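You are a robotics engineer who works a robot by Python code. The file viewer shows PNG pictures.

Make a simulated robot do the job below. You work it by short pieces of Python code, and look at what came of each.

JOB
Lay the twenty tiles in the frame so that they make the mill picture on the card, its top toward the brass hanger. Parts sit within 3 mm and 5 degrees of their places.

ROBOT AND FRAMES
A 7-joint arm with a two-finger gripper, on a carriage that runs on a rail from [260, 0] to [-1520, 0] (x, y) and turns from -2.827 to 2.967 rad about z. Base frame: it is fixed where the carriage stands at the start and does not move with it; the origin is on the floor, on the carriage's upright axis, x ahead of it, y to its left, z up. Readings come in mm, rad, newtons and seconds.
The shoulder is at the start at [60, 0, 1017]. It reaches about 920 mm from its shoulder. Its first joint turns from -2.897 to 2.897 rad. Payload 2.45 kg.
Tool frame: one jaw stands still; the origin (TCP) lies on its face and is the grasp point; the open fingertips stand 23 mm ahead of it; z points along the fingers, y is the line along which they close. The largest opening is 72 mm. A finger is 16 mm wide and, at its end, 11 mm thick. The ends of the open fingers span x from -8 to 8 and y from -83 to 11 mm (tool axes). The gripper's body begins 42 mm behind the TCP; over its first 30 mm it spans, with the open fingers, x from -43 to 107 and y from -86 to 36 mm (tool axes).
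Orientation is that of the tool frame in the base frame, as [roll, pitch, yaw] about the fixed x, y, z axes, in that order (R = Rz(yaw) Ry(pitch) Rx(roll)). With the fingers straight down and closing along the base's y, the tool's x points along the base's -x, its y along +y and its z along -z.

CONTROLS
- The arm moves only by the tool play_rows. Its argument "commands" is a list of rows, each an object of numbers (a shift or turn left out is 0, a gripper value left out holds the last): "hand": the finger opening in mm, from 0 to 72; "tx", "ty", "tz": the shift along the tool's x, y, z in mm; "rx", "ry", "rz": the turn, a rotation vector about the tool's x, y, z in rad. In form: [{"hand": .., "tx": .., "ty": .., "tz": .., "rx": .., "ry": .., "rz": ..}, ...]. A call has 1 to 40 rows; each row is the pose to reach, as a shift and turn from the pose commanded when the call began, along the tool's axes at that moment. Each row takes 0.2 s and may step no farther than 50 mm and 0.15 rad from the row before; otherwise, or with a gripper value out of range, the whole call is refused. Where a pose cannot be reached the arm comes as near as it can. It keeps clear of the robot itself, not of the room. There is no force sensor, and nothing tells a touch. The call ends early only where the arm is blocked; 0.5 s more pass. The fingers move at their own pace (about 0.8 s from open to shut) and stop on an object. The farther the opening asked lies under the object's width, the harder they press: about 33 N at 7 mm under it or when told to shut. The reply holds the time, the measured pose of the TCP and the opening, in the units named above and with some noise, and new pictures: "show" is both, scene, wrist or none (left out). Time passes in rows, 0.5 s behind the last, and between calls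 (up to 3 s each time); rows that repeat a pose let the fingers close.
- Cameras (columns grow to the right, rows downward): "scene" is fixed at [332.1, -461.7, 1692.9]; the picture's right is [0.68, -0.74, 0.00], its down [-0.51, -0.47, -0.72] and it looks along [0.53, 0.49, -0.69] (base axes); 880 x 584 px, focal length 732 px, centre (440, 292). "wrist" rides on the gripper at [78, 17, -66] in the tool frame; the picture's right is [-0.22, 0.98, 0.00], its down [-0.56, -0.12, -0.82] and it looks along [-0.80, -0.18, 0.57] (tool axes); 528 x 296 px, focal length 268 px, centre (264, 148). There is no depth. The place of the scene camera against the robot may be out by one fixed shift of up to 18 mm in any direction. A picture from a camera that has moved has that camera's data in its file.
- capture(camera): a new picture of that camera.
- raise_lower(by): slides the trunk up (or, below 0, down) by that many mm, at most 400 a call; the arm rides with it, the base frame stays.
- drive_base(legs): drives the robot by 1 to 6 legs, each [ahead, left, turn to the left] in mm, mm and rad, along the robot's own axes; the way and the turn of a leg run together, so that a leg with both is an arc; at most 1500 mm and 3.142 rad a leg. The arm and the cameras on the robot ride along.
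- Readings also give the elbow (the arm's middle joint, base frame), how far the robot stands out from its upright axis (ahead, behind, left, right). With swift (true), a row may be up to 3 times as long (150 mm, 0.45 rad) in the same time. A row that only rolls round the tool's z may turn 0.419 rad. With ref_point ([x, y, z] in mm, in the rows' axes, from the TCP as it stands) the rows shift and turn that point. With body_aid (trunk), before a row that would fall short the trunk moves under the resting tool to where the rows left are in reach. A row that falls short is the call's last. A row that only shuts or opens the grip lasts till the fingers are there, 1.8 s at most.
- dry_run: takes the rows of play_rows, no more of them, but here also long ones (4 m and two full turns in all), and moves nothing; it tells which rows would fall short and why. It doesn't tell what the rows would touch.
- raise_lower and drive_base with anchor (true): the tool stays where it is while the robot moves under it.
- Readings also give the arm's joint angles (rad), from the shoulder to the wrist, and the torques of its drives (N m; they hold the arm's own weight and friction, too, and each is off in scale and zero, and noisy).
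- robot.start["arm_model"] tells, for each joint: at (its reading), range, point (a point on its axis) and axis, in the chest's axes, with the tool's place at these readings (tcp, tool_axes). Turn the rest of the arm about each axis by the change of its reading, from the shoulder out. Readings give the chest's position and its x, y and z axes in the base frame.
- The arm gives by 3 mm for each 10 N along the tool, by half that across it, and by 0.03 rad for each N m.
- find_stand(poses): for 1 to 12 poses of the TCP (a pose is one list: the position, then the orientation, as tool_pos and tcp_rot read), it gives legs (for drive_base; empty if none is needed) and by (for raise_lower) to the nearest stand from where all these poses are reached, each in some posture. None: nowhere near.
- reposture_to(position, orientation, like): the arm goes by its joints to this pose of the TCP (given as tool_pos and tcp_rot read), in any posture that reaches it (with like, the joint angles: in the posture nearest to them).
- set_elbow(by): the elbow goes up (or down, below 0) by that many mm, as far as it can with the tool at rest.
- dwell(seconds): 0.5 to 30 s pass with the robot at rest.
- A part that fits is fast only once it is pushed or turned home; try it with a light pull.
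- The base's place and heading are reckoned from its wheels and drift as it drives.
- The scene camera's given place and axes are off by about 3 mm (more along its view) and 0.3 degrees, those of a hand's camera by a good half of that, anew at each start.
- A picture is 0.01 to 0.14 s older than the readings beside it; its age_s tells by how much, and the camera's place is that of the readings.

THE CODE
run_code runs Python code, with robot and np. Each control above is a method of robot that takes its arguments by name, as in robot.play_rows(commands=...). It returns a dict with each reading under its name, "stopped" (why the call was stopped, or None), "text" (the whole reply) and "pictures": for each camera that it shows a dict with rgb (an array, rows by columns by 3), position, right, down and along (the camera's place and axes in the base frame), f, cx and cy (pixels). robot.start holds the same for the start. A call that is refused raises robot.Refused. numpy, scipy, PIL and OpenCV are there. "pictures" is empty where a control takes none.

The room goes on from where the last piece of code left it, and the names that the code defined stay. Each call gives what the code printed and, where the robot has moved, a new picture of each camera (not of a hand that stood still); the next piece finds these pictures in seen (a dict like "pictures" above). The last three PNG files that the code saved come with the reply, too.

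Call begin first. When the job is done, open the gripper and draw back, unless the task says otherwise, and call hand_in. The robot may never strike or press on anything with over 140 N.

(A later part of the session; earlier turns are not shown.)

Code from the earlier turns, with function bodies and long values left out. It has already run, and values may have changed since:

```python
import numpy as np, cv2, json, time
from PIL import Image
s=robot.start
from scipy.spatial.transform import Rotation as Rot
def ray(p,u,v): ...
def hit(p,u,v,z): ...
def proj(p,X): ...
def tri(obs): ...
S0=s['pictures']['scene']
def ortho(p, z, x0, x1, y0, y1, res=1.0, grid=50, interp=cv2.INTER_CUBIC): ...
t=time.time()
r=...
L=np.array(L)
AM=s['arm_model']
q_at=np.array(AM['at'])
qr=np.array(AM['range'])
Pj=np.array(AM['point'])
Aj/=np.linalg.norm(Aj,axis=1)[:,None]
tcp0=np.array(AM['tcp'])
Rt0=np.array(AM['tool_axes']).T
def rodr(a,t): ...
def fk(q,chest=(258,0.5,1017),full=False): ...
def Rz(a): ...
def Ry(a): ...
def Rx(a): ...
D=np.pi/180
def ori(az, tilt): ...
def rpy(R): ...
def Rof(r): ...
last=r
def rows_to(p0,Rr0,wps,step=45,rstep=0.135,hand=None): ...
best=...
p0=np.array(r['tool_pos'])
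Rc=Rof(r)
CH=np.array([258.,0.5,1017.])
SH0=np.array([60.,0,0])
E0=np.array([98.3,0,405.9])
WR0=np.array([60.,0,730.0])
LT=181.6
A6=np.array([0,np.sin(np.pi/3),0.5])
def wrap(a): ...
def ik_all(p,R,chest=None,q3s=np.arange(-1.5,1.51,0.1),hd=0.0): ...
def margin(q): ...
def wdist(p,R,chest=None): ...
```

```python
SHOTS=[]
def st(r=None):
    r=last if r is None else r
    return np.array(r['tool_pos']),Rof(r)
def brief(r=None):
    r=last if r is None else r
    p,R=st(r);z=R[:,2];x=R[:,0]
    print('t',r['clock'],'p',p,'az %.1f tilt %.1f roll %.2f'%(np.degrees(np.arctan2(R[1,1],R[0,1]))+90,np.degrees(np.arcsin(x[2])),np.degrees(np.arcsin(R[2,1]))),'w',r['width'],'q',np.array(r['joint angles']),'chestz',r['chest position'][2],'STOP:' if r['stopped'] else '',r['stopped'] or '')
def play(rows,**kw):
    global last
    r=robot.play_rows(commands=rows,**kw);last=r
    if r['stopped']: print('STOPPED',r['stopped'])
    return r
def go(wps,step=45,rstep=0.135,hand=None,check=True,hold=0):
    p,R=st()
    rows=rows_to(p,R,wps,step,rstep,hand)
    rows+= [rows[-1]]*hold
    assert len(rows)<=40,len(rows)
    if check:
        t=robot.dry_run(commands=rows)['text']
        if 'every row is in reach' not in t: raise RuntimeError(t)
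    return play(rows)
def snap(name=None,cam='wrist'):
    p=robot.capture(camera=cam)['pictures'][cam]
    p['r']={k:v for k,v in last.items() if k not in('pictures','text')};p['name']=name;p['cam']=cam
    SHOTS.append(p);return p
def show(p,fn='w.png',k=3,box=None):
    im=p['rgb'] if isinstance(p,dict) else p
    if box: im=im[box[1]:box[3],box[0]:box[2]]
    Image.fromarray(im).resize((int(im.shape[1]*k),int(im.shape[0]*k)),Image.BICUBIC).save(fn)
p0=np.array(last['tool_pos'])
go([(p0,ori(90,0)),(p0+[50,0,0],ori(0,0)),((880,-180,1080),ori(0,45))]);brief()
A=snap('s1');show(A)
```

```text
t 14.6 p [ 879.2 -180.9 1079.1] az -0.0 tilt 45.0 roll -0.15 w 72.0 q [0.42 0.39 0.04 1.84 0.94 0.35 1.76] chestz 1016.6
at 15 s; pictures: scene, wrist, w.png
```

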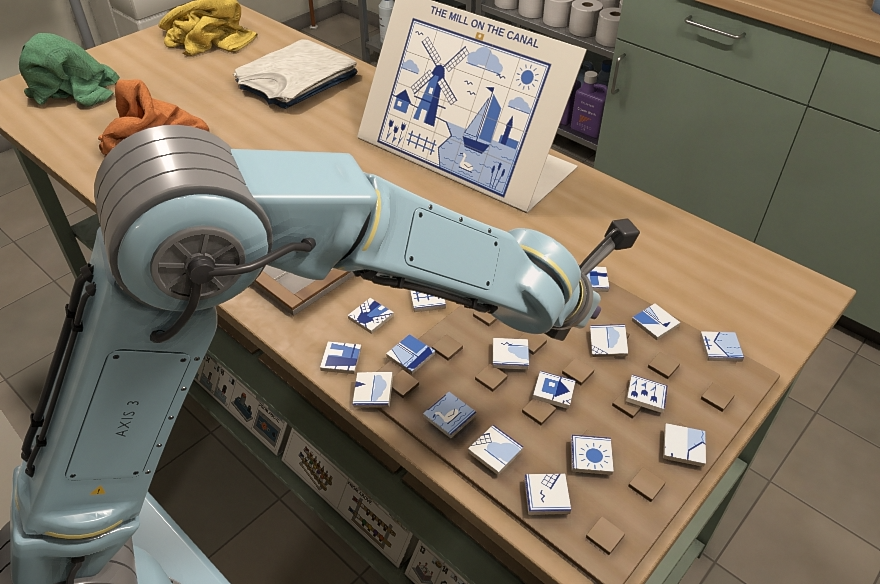

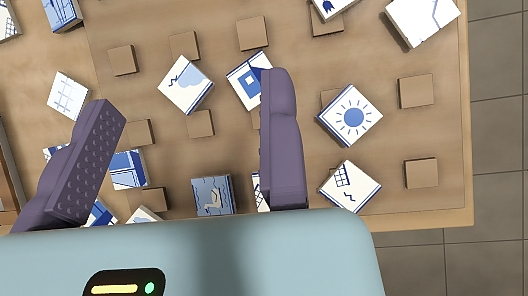

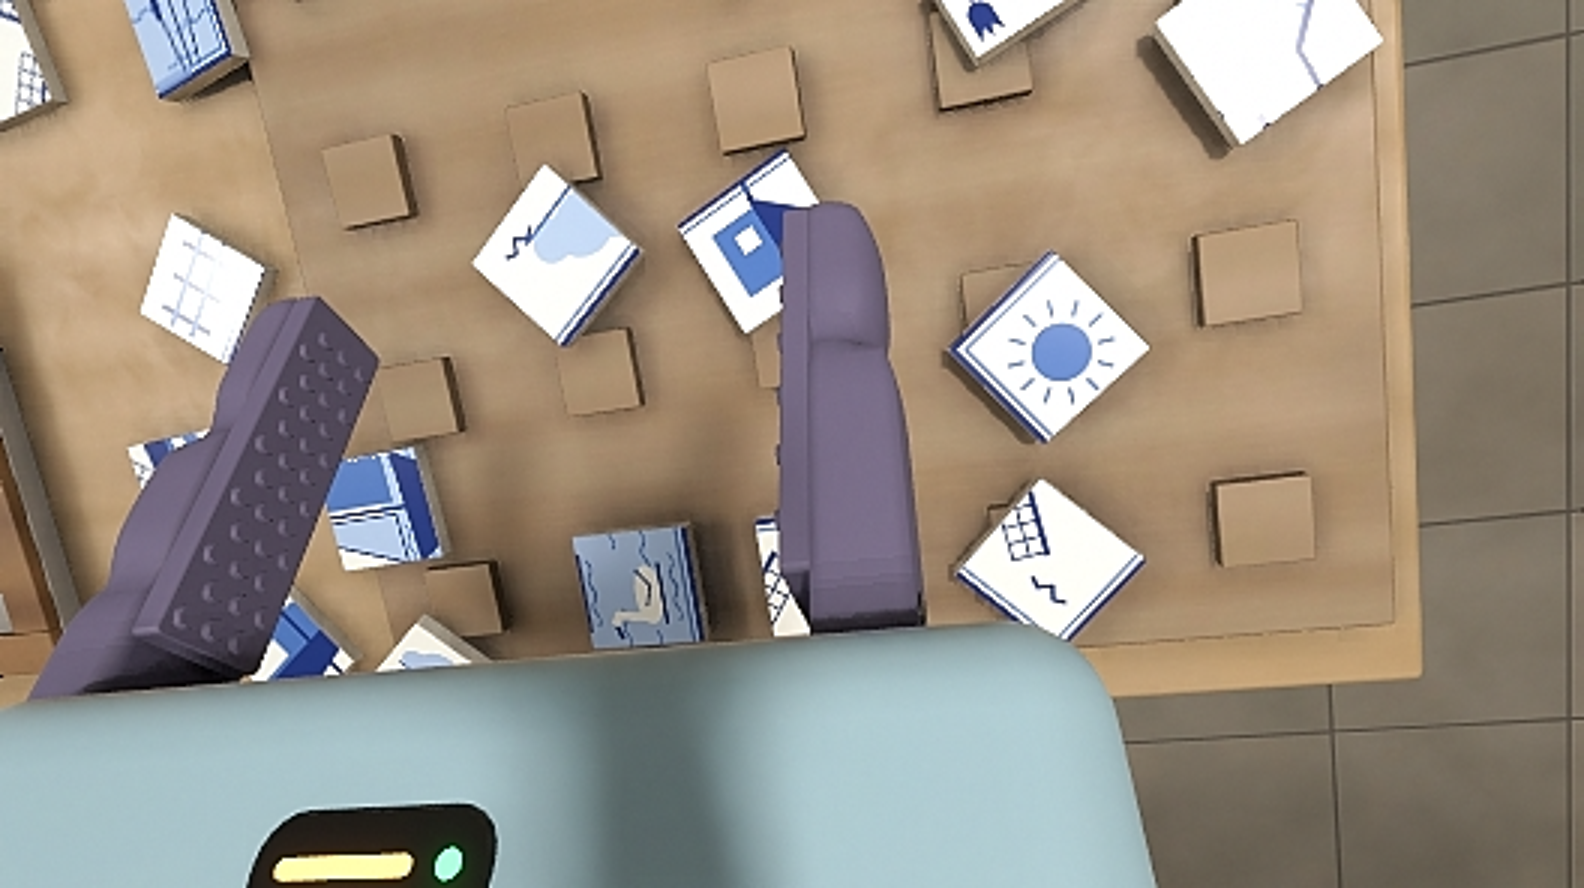

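```python
def mosaic(ims,nc,fn,k=1):
    h,w=ims[0].shape[:2];nr=(len(ims)+nc-1)//nc
    M=np.zeros((nr*h,nc*w,3),np.uint8)
    for i,im in enumerate(ims): M[i//nc*h:(i//nc+1)*h,i%nc*w:(i%nc+1)*w]=im
    Image.fromarray(M).resize((int(M.shape[1]*k),int(M.shape[0]*k)),Image.BICUBIC).save(fn)
go([((880,-180,1079),ori(0,45))],hand=0,hold=4)
SV=[]
for P in [(800,-220),(900,-220),(1000,-220),(1100,-220),(1120,-80),(1020,-80),(920,-80),(820,-80)]:
    try:
        go([((P[0],P[1],1010),ori(0,45))],hold=1);brief();SV.append(snap('sv'))
    except RuntimeError as e: print(P,e)
mosaic([p['rgb'] for p in SV],3,'m.png')
```

```text
t 16.8 p [ 799.5 -221.2 1010.4] az 0.2 tilt 44.7 roll 0.31 w 0.0 q [0.84 0.42 0.36 2.1  1.65 0.29 0.85] chestz 1016.6  
t 17.8 p [ 898.8 -220.4 1011.2] az 0.3 tilt 45.0 roll 0.02 w 0.0 q [0.6  0.57 0.2  1.79 1.19 0.27 1.44] chestz 1016.6  
t 19.2 p [1000.8 -219.3 1009.7] az -0.2 tilt 45.0 roll 0.02 w 0.0 q [ 0.3   0.76 -0.12  1.41  0.9   0.46  1.82] chestz 1016.6  
t 20.6 p [1101.3 -219.3 1008.6] az -0.1 tilt 44.9 roll -0.15 w 0.0 q [ 0.19  1.06 -0.37  0.81  0.68  0.77  2.15] chestz 1016.6  
t 21.9 p [1118.4  -80.9 1009.8] az -0.1 tilt 44.9 roll -0.06 w 0.0 q [-0.07  1.02 -0.47  0.93  0.68  0.65  2.37] chestz 1016.6  
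t 23.2 p [1019.5  -80.9 1010.2] az 0.4 tilt 45.3 roll -0.02 w 0.0 q [ 0.02  0.72 -0.19  1.49  0.91  0.29  2.07] chestz 1016.6  
t 24.4 p [ 921.2  -79.4 1009.5] az -0.1 tilt 45.2 roll 0.15 w 0.0 q [ 0.43  0.54  0.36  1.88  0.91 -0.07  2.06] chestz 1016.5  
t 25.7 p [ 820.4  -79.3 1011.7] az -0.1 tilt 44.9 roll 0.02 w 0.0 q [ 0.86  0.45  0.81  2.21  0.79 -0.28  2.21] chestz 1016.1
at 26 s; pictures: scene, wrist, m.png
```

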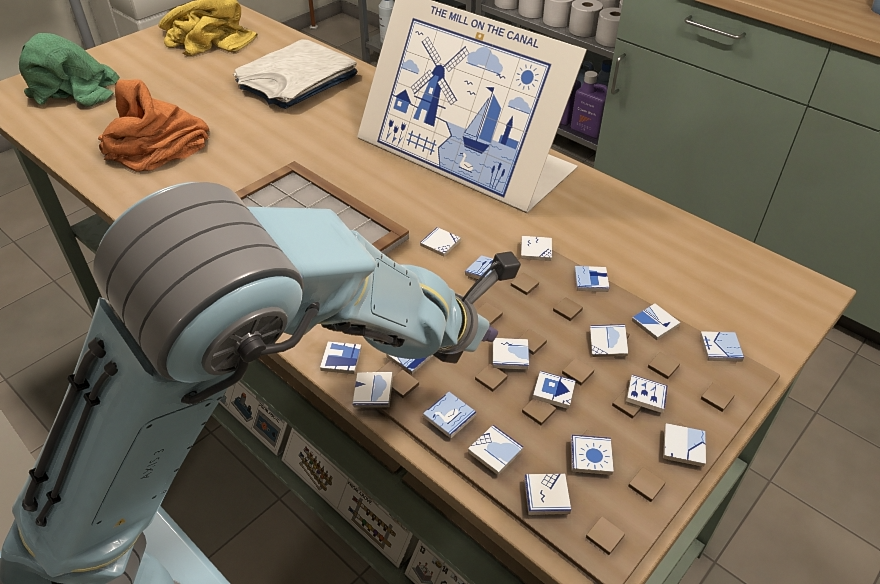

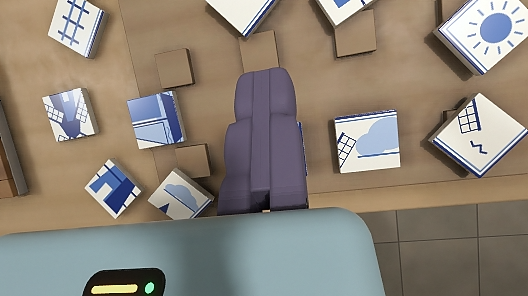

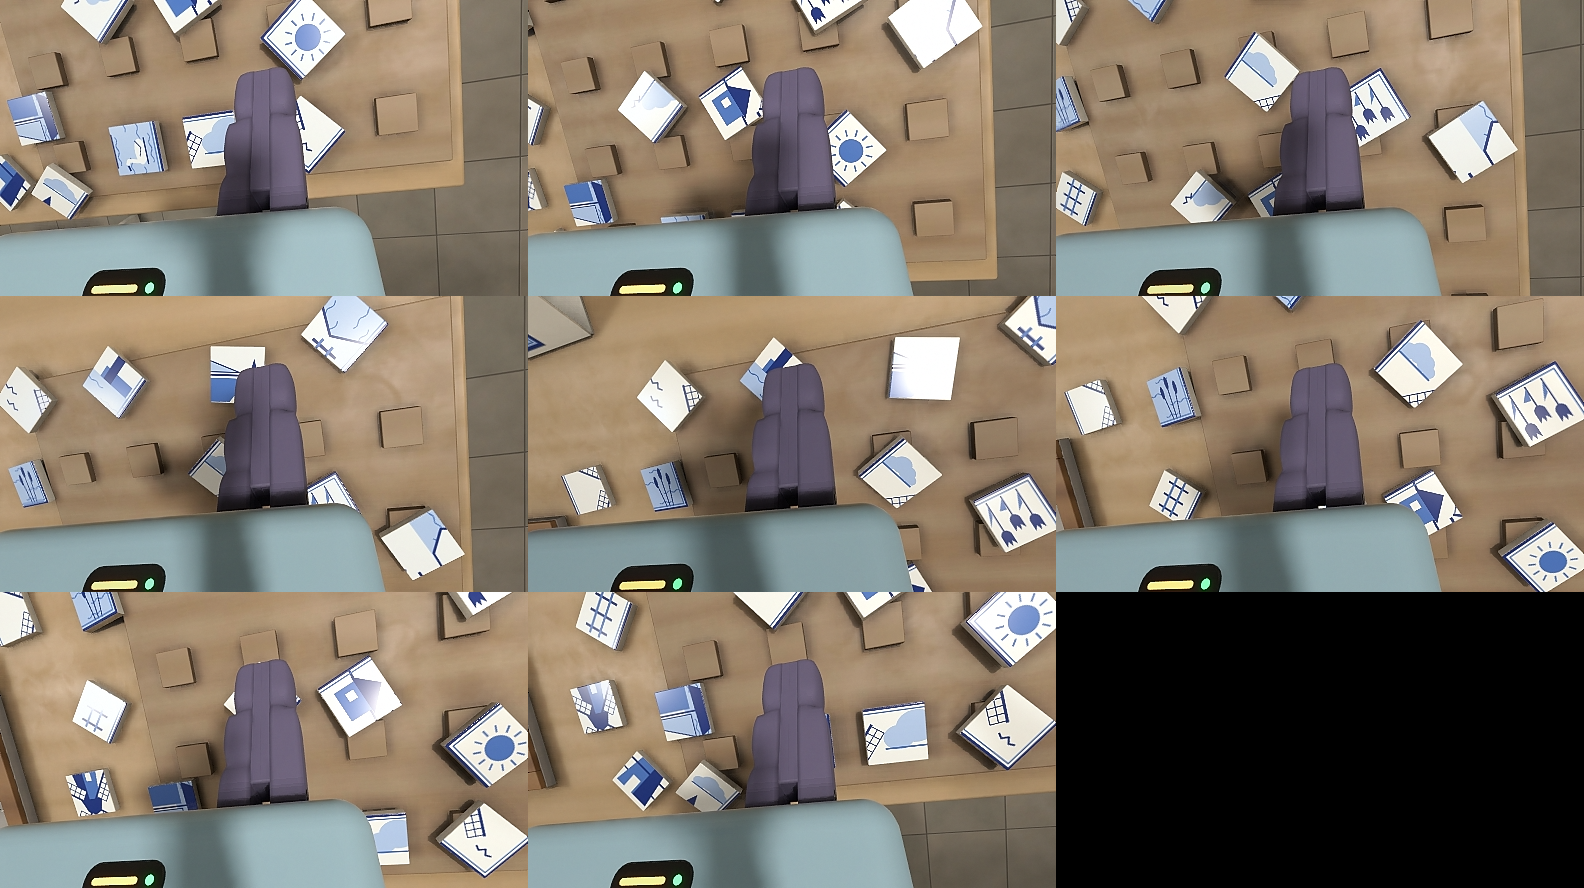

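```python
SV2=[]
for P in [(800,60),(900,60),(1000,60),(1100,60),(1060,200),(960,200),(860,200),(780,200),(780,350),(860,350),(960,350),(950,480),(860,480),(780,480)]:
    try:
        go([((P[0],P[1],1010),ori(0,45))],hold=1);brief();SV2.append(snap('sv'))
    except RuntimeError as e: print(P,e)
mosaic([p['rgb'] for p in SV2],3,'m.png')
```

```text
t 27.0 p [ 798.9   61.  1009. ] az -0.1 tilt 44.9 roll 0.06 w 0.0 q [ 0.49  0.4   0.8   2.29  1.15 -0.54  2.3 ] chestz 1016.7  
t 28.3 p [ 901.8   61.1 1011.2] az -0.1 tilt 44.9 roll 0.02 w 0.0 q [ 0.34  0.56  0.64  1.96  1.42 -0.46  1.89] chestz 1016.3  
t 29.4 p [ 998.7   57.2 1009.5] az 0.3 tilt 45.0 roll -0.23 w 0.0 q [ 0.28  0.74  0.61  1.59  1.81 -0.47  1.4 ] chestz 1016.3  
t 30.7 p [1099.3   60.4 1010.4] az -0.2 tilt 45.3 roll 0.06 w 0.0 q [ 0.23  1.02  0.75  1.08  2.1  -0.71  1.  ] chestz 1017.2  
t 32.2 p [1060.8  200.9 1011. ] az -0.2 tilt 44.5 roll 0.02 w 0.0 q [-0.01  0.97  0.68  1.13  2.04 -0.81  1.31] chestz 1017.9  
t 33.3 p [ 959.3  200.  1008.4] az 0.4 tilt 45.3 roll -0.02 w 0.0 q [-0.02  0.72  0.55  1.62  1.78 -0.64  1.74] chestz 1017.9  
t 34.4 p [ 860.7  199.4 1011. ] az -0.1 tilt 45.0 roll 0.23 w 0.0 q [-0.05  0.53  0.53  1.96  1.6  -0.65  2.08] chestz 1017.5  
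t 35.3 p [ 780.4  201.7 1007.8] az -0.2 tilt 45.4 roll -0.14 w 0.0 q [-0.07  0.41  0.58  2.2   1.5  -0.7   2.35] chestz 1017.8  
t 36.6 p [ 779.4  348.4 1012.6] az -0.3 tilt 44.5 roll -0.15 w 0.0 q [-0.39  0.58  0.58  1.87  1.88 -0.97  2.23] chestz 1017.6  
t 37.8 p [ 859.4  350.1 1009.2] az 0.1 tilt 45.0 roll -0.02 w 0.0 q [-0.32  0.71  0.58  1.65  1.88 -0.94  2.04] chestz 1017.7  
t 39.6 p [ 960.6  350.3 1010. ] az 0.1 tilt 45.0 roll -0.02 w 0.0 q [-0.28  0.89  0.62  1.28  1.98 -0.96  1.72] chestz 1017.6  
t 40.7 p [ 950.1  481.6 1010. ] az 0.0 tilt 44.9 roll -0.02 w 0.0 q [-0.56  1.12  0.63  0.76  2.15 -1.21  1.61] chestz 1017.7  
t 41.9 p [ 858.3  479.6 1007.9] az 0.4 tilt 45.1 roll -0.06 w 0.0 q [-0.56  0.91  0.59  1.22  2.08 -1.17  1.93] chestz 1015.0  
t 42.7 p [ 780.3  479.  1009. ] az -0.3 tilt 45.1 roll -0.02 w 0.0 q [-0.63  0.79  0.57  1.46  2.07 -1.2   2.15] chestz 1016.1
at 43 s; pictures: scene, wrist, m.png
```

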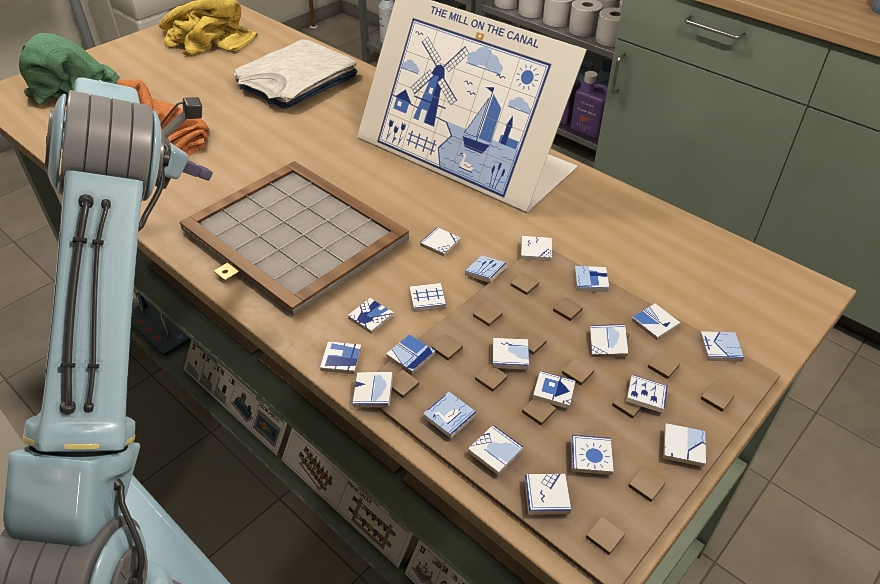

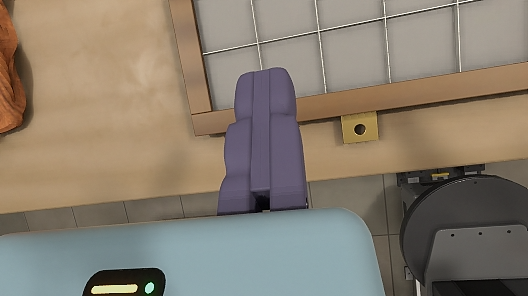

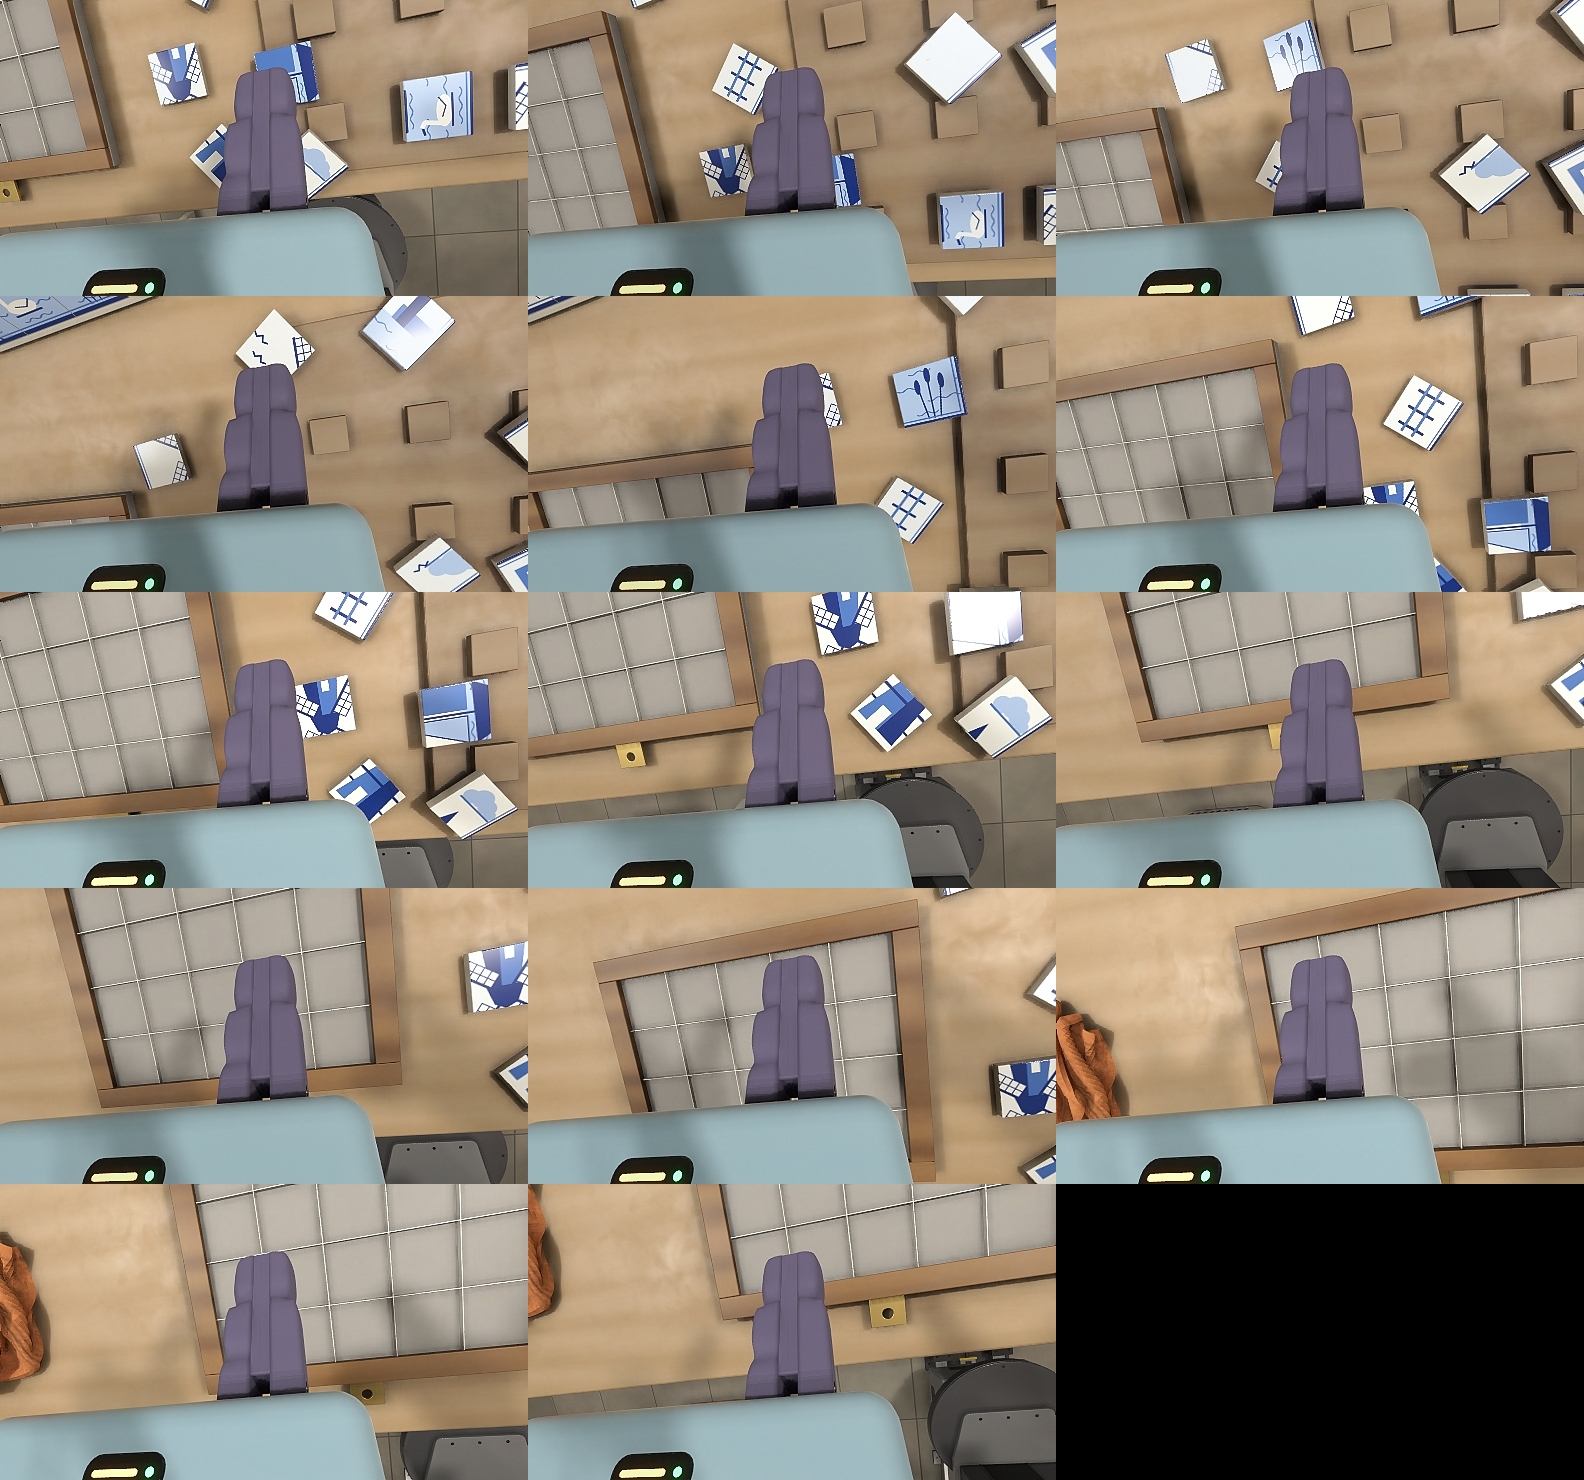

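```python
def body_mask():
    m=np.full((296,528),255,np.uint8)
    cv2.fillPoly(m,[np.array([(0,231),(215,211),(335,204),(358,209),(372,228),(388,296),(0,296)])],0)
    return m
MCL=body_mask()
cv2.fillPoly(MCL,[np.array([(214,215),(222,160),(223,125),(232,115),(232,85),(240,70),(282,64),(295,80),(300,120),(312,212)])],0)
def ortho_m(p,z,x0,x1,y0,y1,res,mask):
    xs=np.arange(x1,x0,-res); ys=np.arange(y1,y0,-res)
    Y,X=np.meshgrid(ys,xs)
    P=np.stack([X,Y,np.full(X.shape,float(z))],-1).astype(float)
    uv=(proj(p,P)-0.5).astype(np.float32)
    return cv2.remap(p['rgb'],uv[...,0],uv[...,1],cv2.INTER_CUBIC),cv2.remap(mask,uv[...,0],uv[...,1],cv2.INTER_NEAREST)>0
def hp(im,sg=4):
    g=im.astype(np.float32).mean(2);return g-cv2.GaussianBlur(g,(0,0),sg)
FS=SV2[5:]
for z in np.arange(850,880,2):
    O=[ortho_m(p,z,800,990,290,530,0.7,cv2.erode(MCL,np.ones((15,15),np.uint8),borderValue=0)) for p in FS]
    Hs=[hp(o[0])*o[1] for o in O]
    sc_=sum((Hs[i]*Hs[j]).sum() for i in range(len(O)) for j in range(i))
    print(z,int(sc_/1e4),end='; ')
def blend(ps,z,box,res,mask):
    O=[ortho_m(p,z,*box,res,mask) for p in ps]
    S=np.stack([np.where(o[1][...,None],o[0].astype(np.float32),np.nan) for o in O])
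    import warnings
    with warnings.catch_warnings():
        warnings.simplefilter('ignore');M=np.nanmedian(S,0)
    return np.nan_to_num(M).astype(np.uint8)
def ticks(im,box,res,grid=50):
    x0,x1,y0,y1=box;im=im.copy()
    for x in np.arange(np.ceil(x0/grid)*grid,x1,grid):
        r=int((x1-x)/res); cv2.line(im,(0,r),(12,r),(255,0,0),1); cv2.putText(im,str(int(x)),(14,r+4),0,0.4,(255,0,0),1)
    for y in np.arange(np.ceil(y0/grid)*grid,y1,grid):
        c=int((y1-y)/res); cv2.line(im,(c,0),(c,12),(255,0,0),1); cv2.putText(im,str(int(y)),(c-12,24),0,0.4,(255,0,0),1)
    return im
box=(670,1220,-400,600)
Image.fromarray(ticks(blend(SV+SV2,866,box,0.6,MCL),box,0.6)).save('o.png')
```

```text
850 2165; 852 1845; 854 861; 856 594; 858 3865; 860 3543; 862 1174; 864 730; 866 920; 868 1054; 870 1015; 872 950; 874 873; 876 839; 878 817;
at 43 s; pictures: o.png
```

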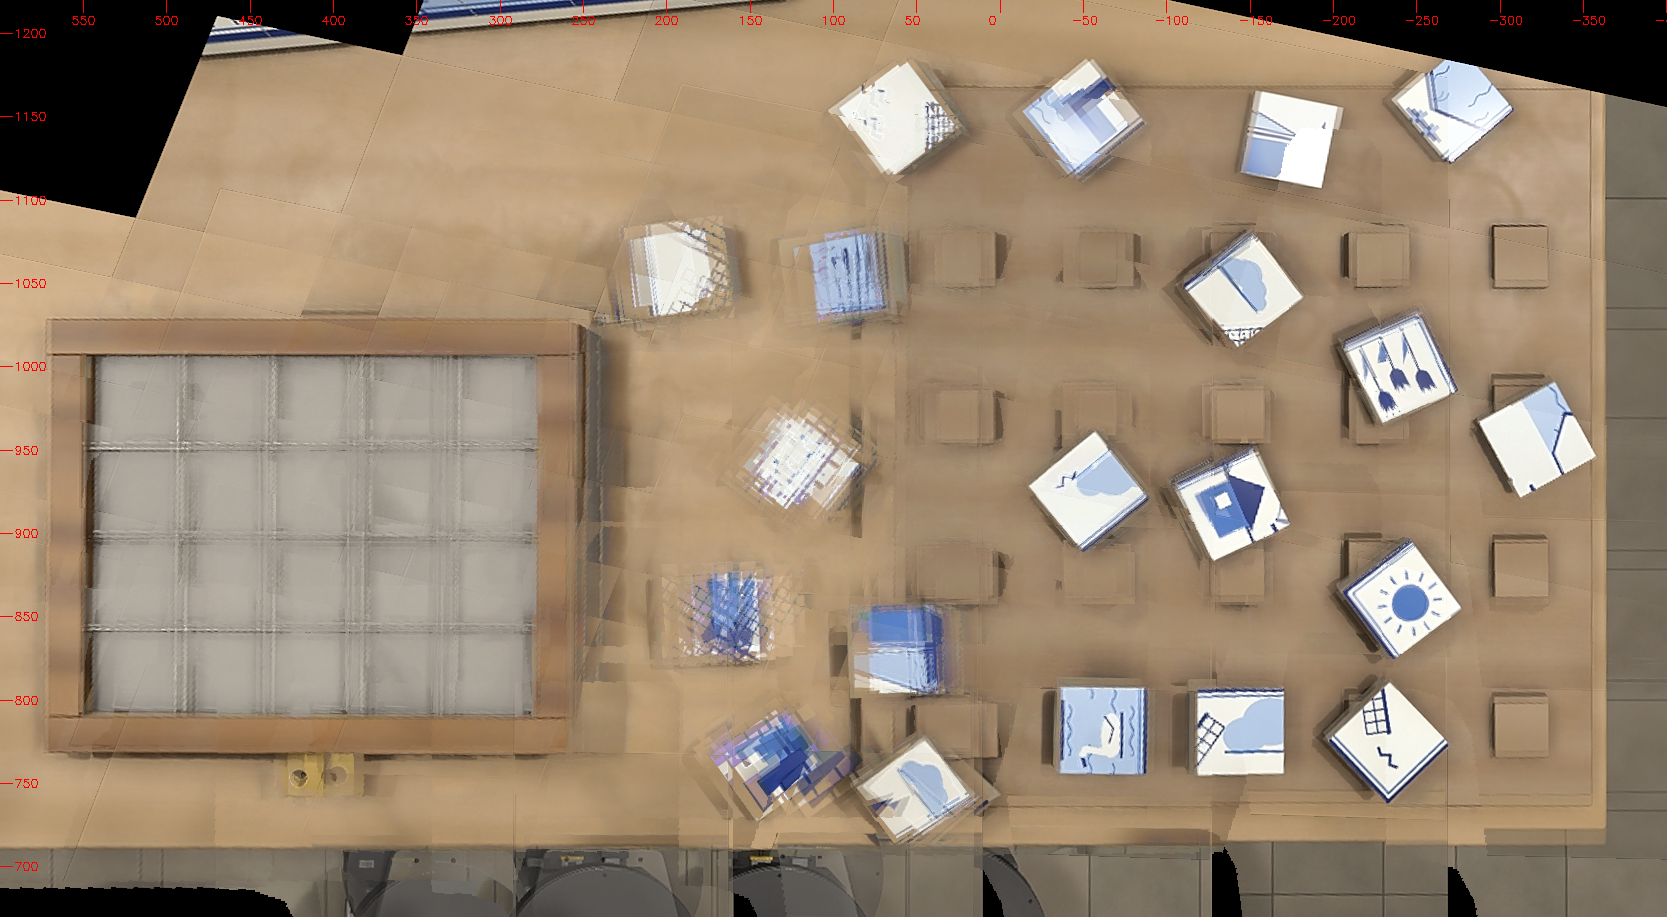

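```python
FC=[]
go([((800,480,960),ori(0,45))],hand=72,hold=3)
for P in [(820,480),(880,480),(940,480),(940,380),(880,380),(820,380),(820,280),(880,280),(940,280)]:
    try:
        go([((P[0],P[1],925),ori(0,45))],hold=1);brief();FC.append(snap('fc'))
    except RuntimeError as e: print(P,e)
mosaic([p['rgb'] for p in FC],3,'m.png')
show(FC[1],'w.png');show(FC[6],'w2.png')
```

```text
t 44.6 p [819.8 480.7 926.8] az 0.0 tilt 44.9 roll 0.02 w 71.4 q [-0.62  0.96  0.53  1.4   1.91 -1.11  2.2 ] chestz 1017.1  
t 45.8 p [881.1 479.8 923.5] az 0.0 tilt 44.9 roll 0.02 w 71.4 q [-0.57  1.05  0.54  1.2   1.94 -1.08  2.01] chestz 1017.1  
t 46.7 p [937.9 479.5 927.1] az -0.3 tilt 44.9 roll 0.06 w 71.4 q [-0.56  1.17  0.57  0.92  2.01 -1.1   1.78] chestz 1017.1  
t 47.9 p [941.5 378.8 924.3] az 0.1 tilt 45.1 roll -0.02 w 71.4 q [-0.37  0.99  0.53  1.32  1.81 -0.91  1.94] chestz 1017.6  
t 48.9 p [881. 381. 924.] az 0.2 tilt 45.1 roll -0.02 w 71.4 q [-0.41  0.9   0.51  1.55  1.75 -0.93  2.16] chestz 1017.3  
t 49.8 p [820.2 380.6 925.4] az -0.1 tilt 44.9 roll 0.15 w 71.4 q [-0.47  0.81  0.48  1.73  1.73 -0.96  2.34] chestz 1017.2  
t 51.0 p [816.8 279.9 925. ] az -0.2 tilt 44.8 roll 0.19 w 71.4 q [-0.28  0.7   0.49  1.99  1.47 -0.86  2.49] chestz 1017.1  
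t 51.9 p [881.2 279.4 925.5] az 0.3 tilt 45.2 roll -0.06 w 71.4 q [-0.25  0.78  0.46  1.79  1.51 -0.77  2.28] chestz 1017.1  
t 52.7 p [940.  281.3 925.1] az -0.3 tilt 45.2 roll -0.02 w 71.4 q [-0.23  0.87  0.47  1.58  1.62 -0.74  2.06] chestz 1017.0
at 53 s; pictures: scene, wrist, m.png, w.png, w2.png
```

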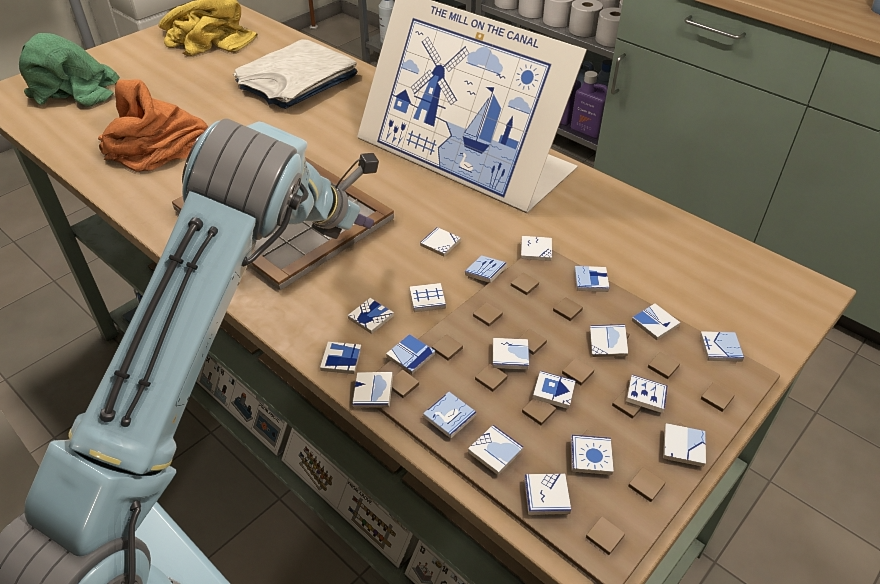

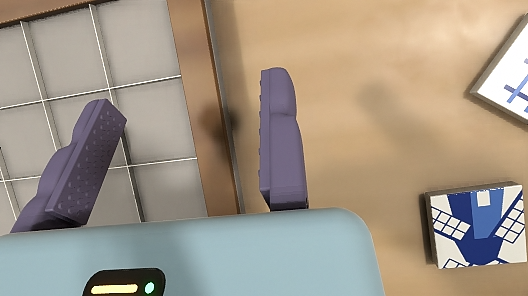

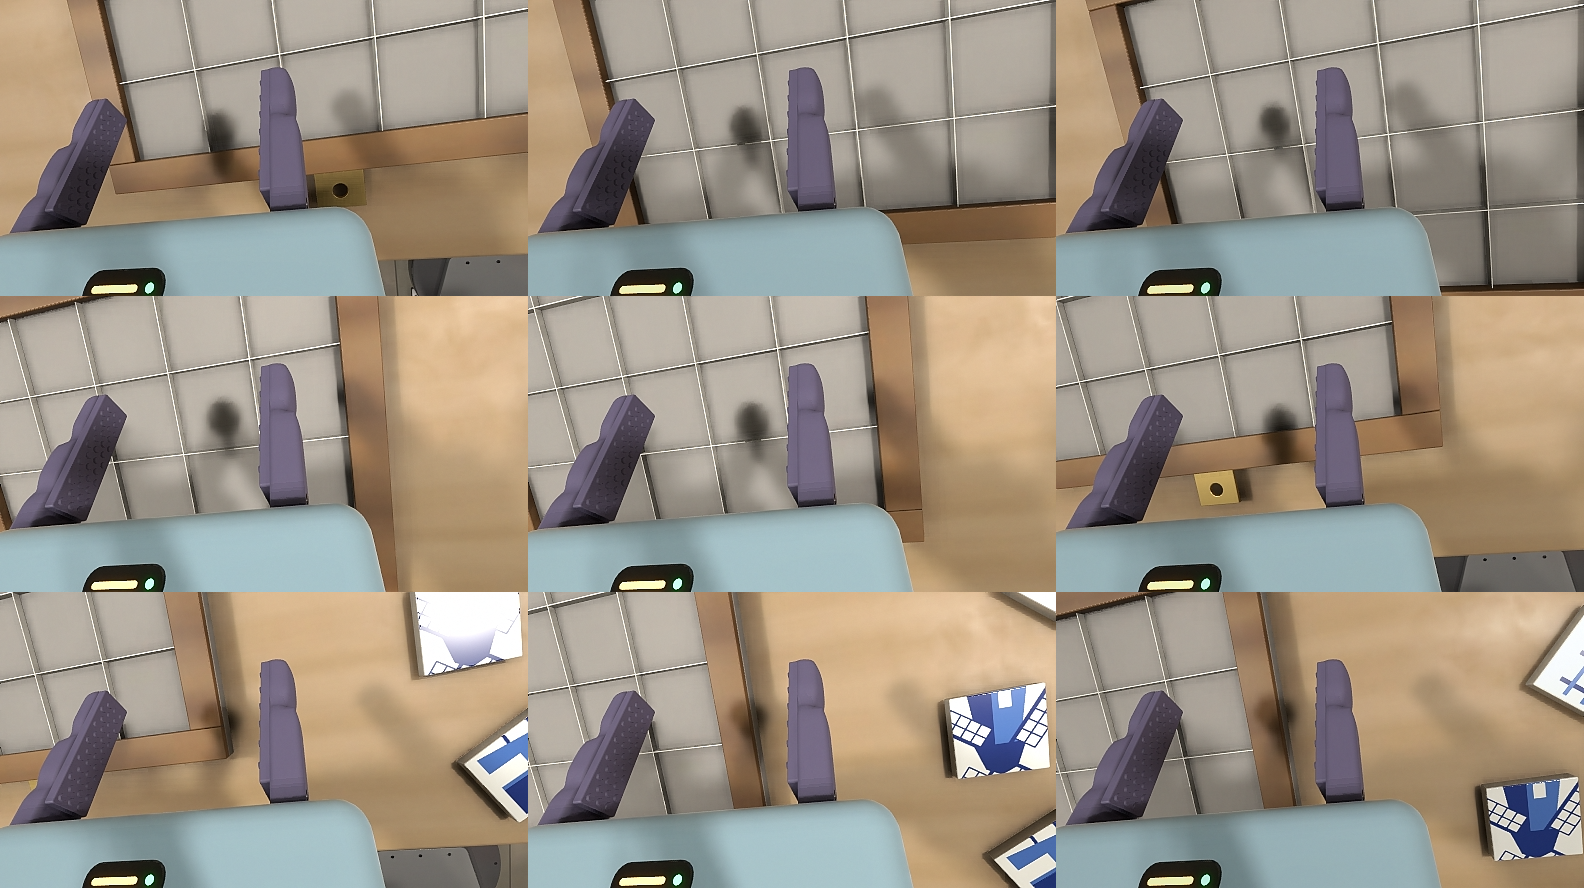

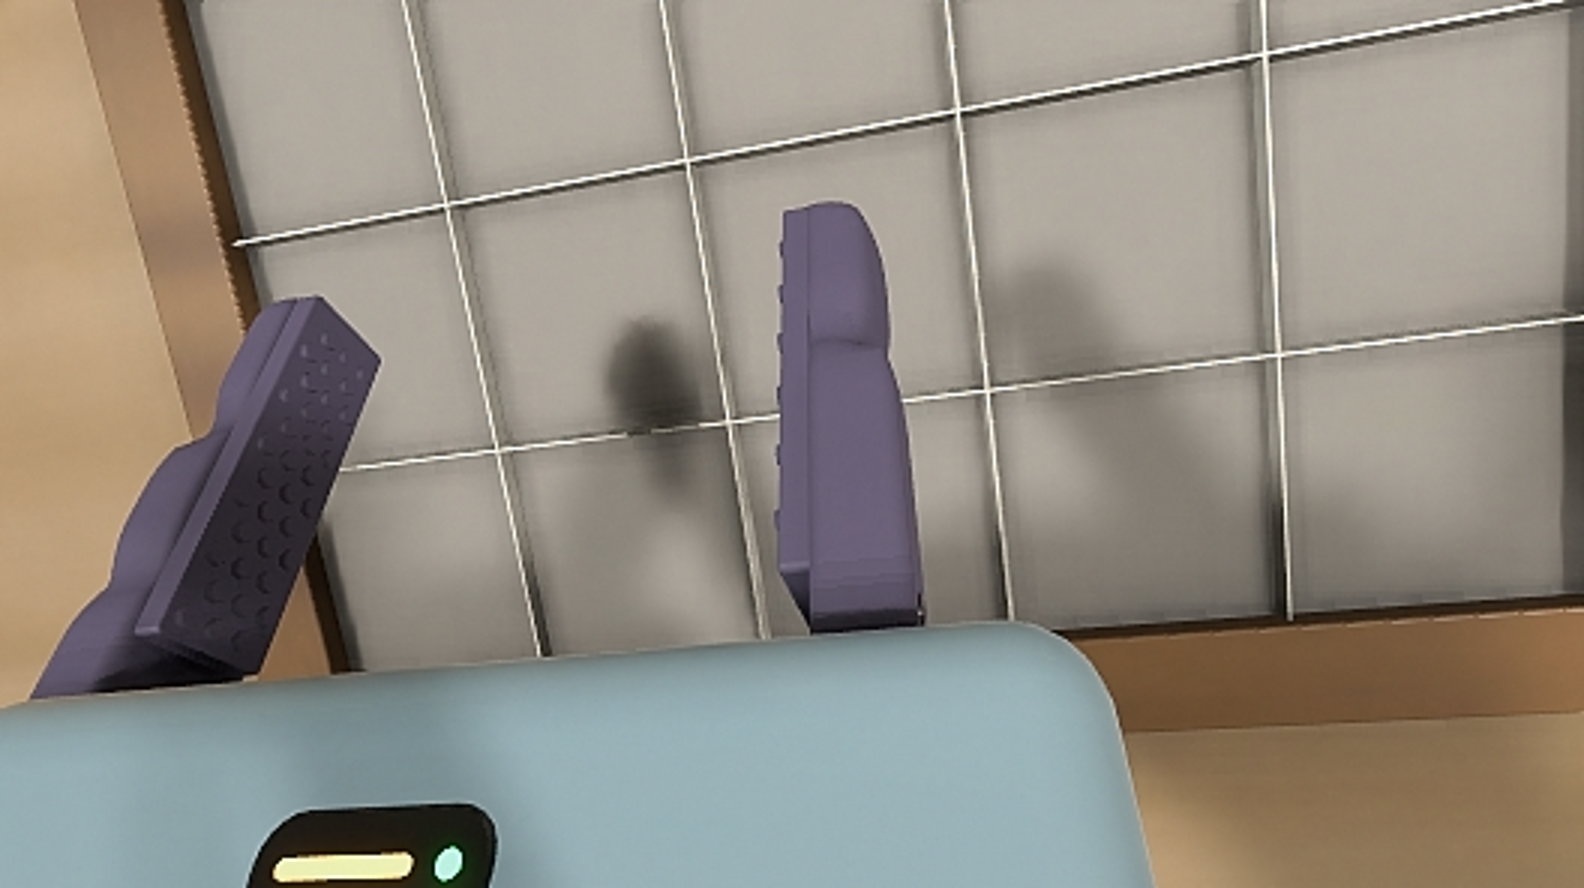

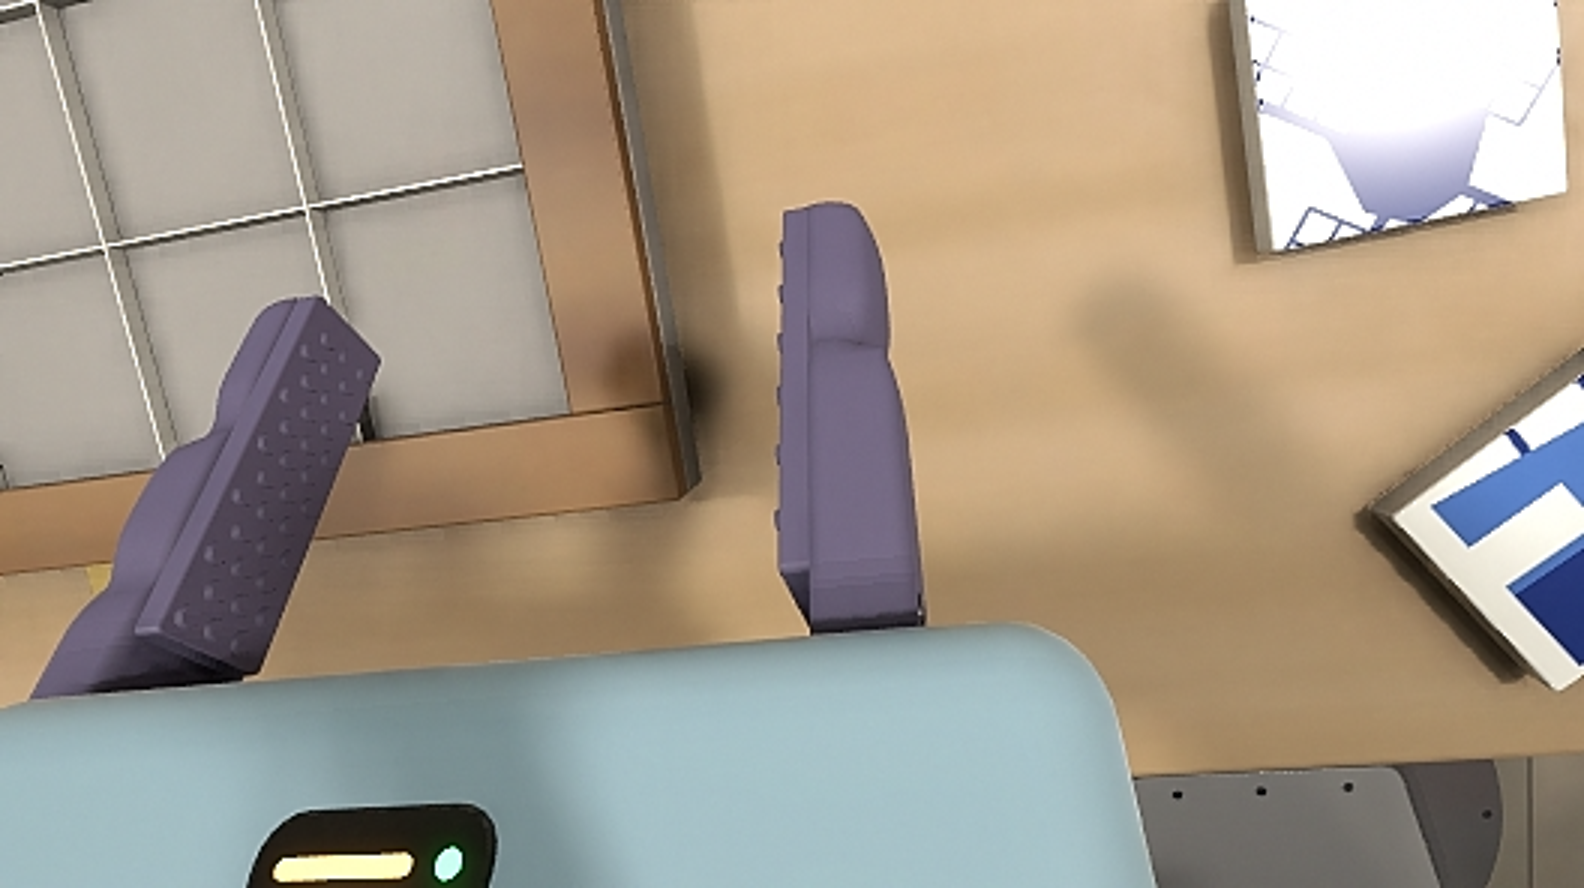

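```python
MOP=body_mask()
cv2.fillPoly(MOP,[np.array([(256,212),(256,68),(284,64),(297,85),(301,120),(312,212)]),np.array([(5,235),(22,200),(34,192),(38,170),(56,148),(68,142),(73,120),(88,97),(108,95),(130,119),(88,228)])],0)
box=(720,1060,220,660)
ims=[]
for p in [SV2[-2],SV2[-1]]+FC:
    im,m=ortho_m(p,862,*box,1.0,MOP if p['name']=='fc' else MCL); im=im*m[...,None]
    ims.append(ticks(im,box,1.0))
mosaic(ims,4,'m.png')
S1=seen['scene']
for z in (866,):
    print([hit(S0,u,v,z) for u,v in [(409,232),(294,308)]],[hit(S1,u,v,z) for u,v in [(394,209),(279,286)]])
Image.fromarray(np.vstack([S0['rgb'][60:330,80:440],S1['rgb'][60:330,80:440]])).resize((360*2,540*2),Image.BICUBIC).save('w.png')
print(last['joint torques'])
```

```text
[array([1040.96,  266.14,  866.  ]), array([780.11, 267.24, 866.  ])] [array([1070.12,  333.48,  866.  ]), array([795.98, 325.36, 866.  ])]
[-0.06, -19.77, 3.34, -9.87, -0.21, -0.2, 0.21]
at 53 s; pictures: m.png, w.png
```

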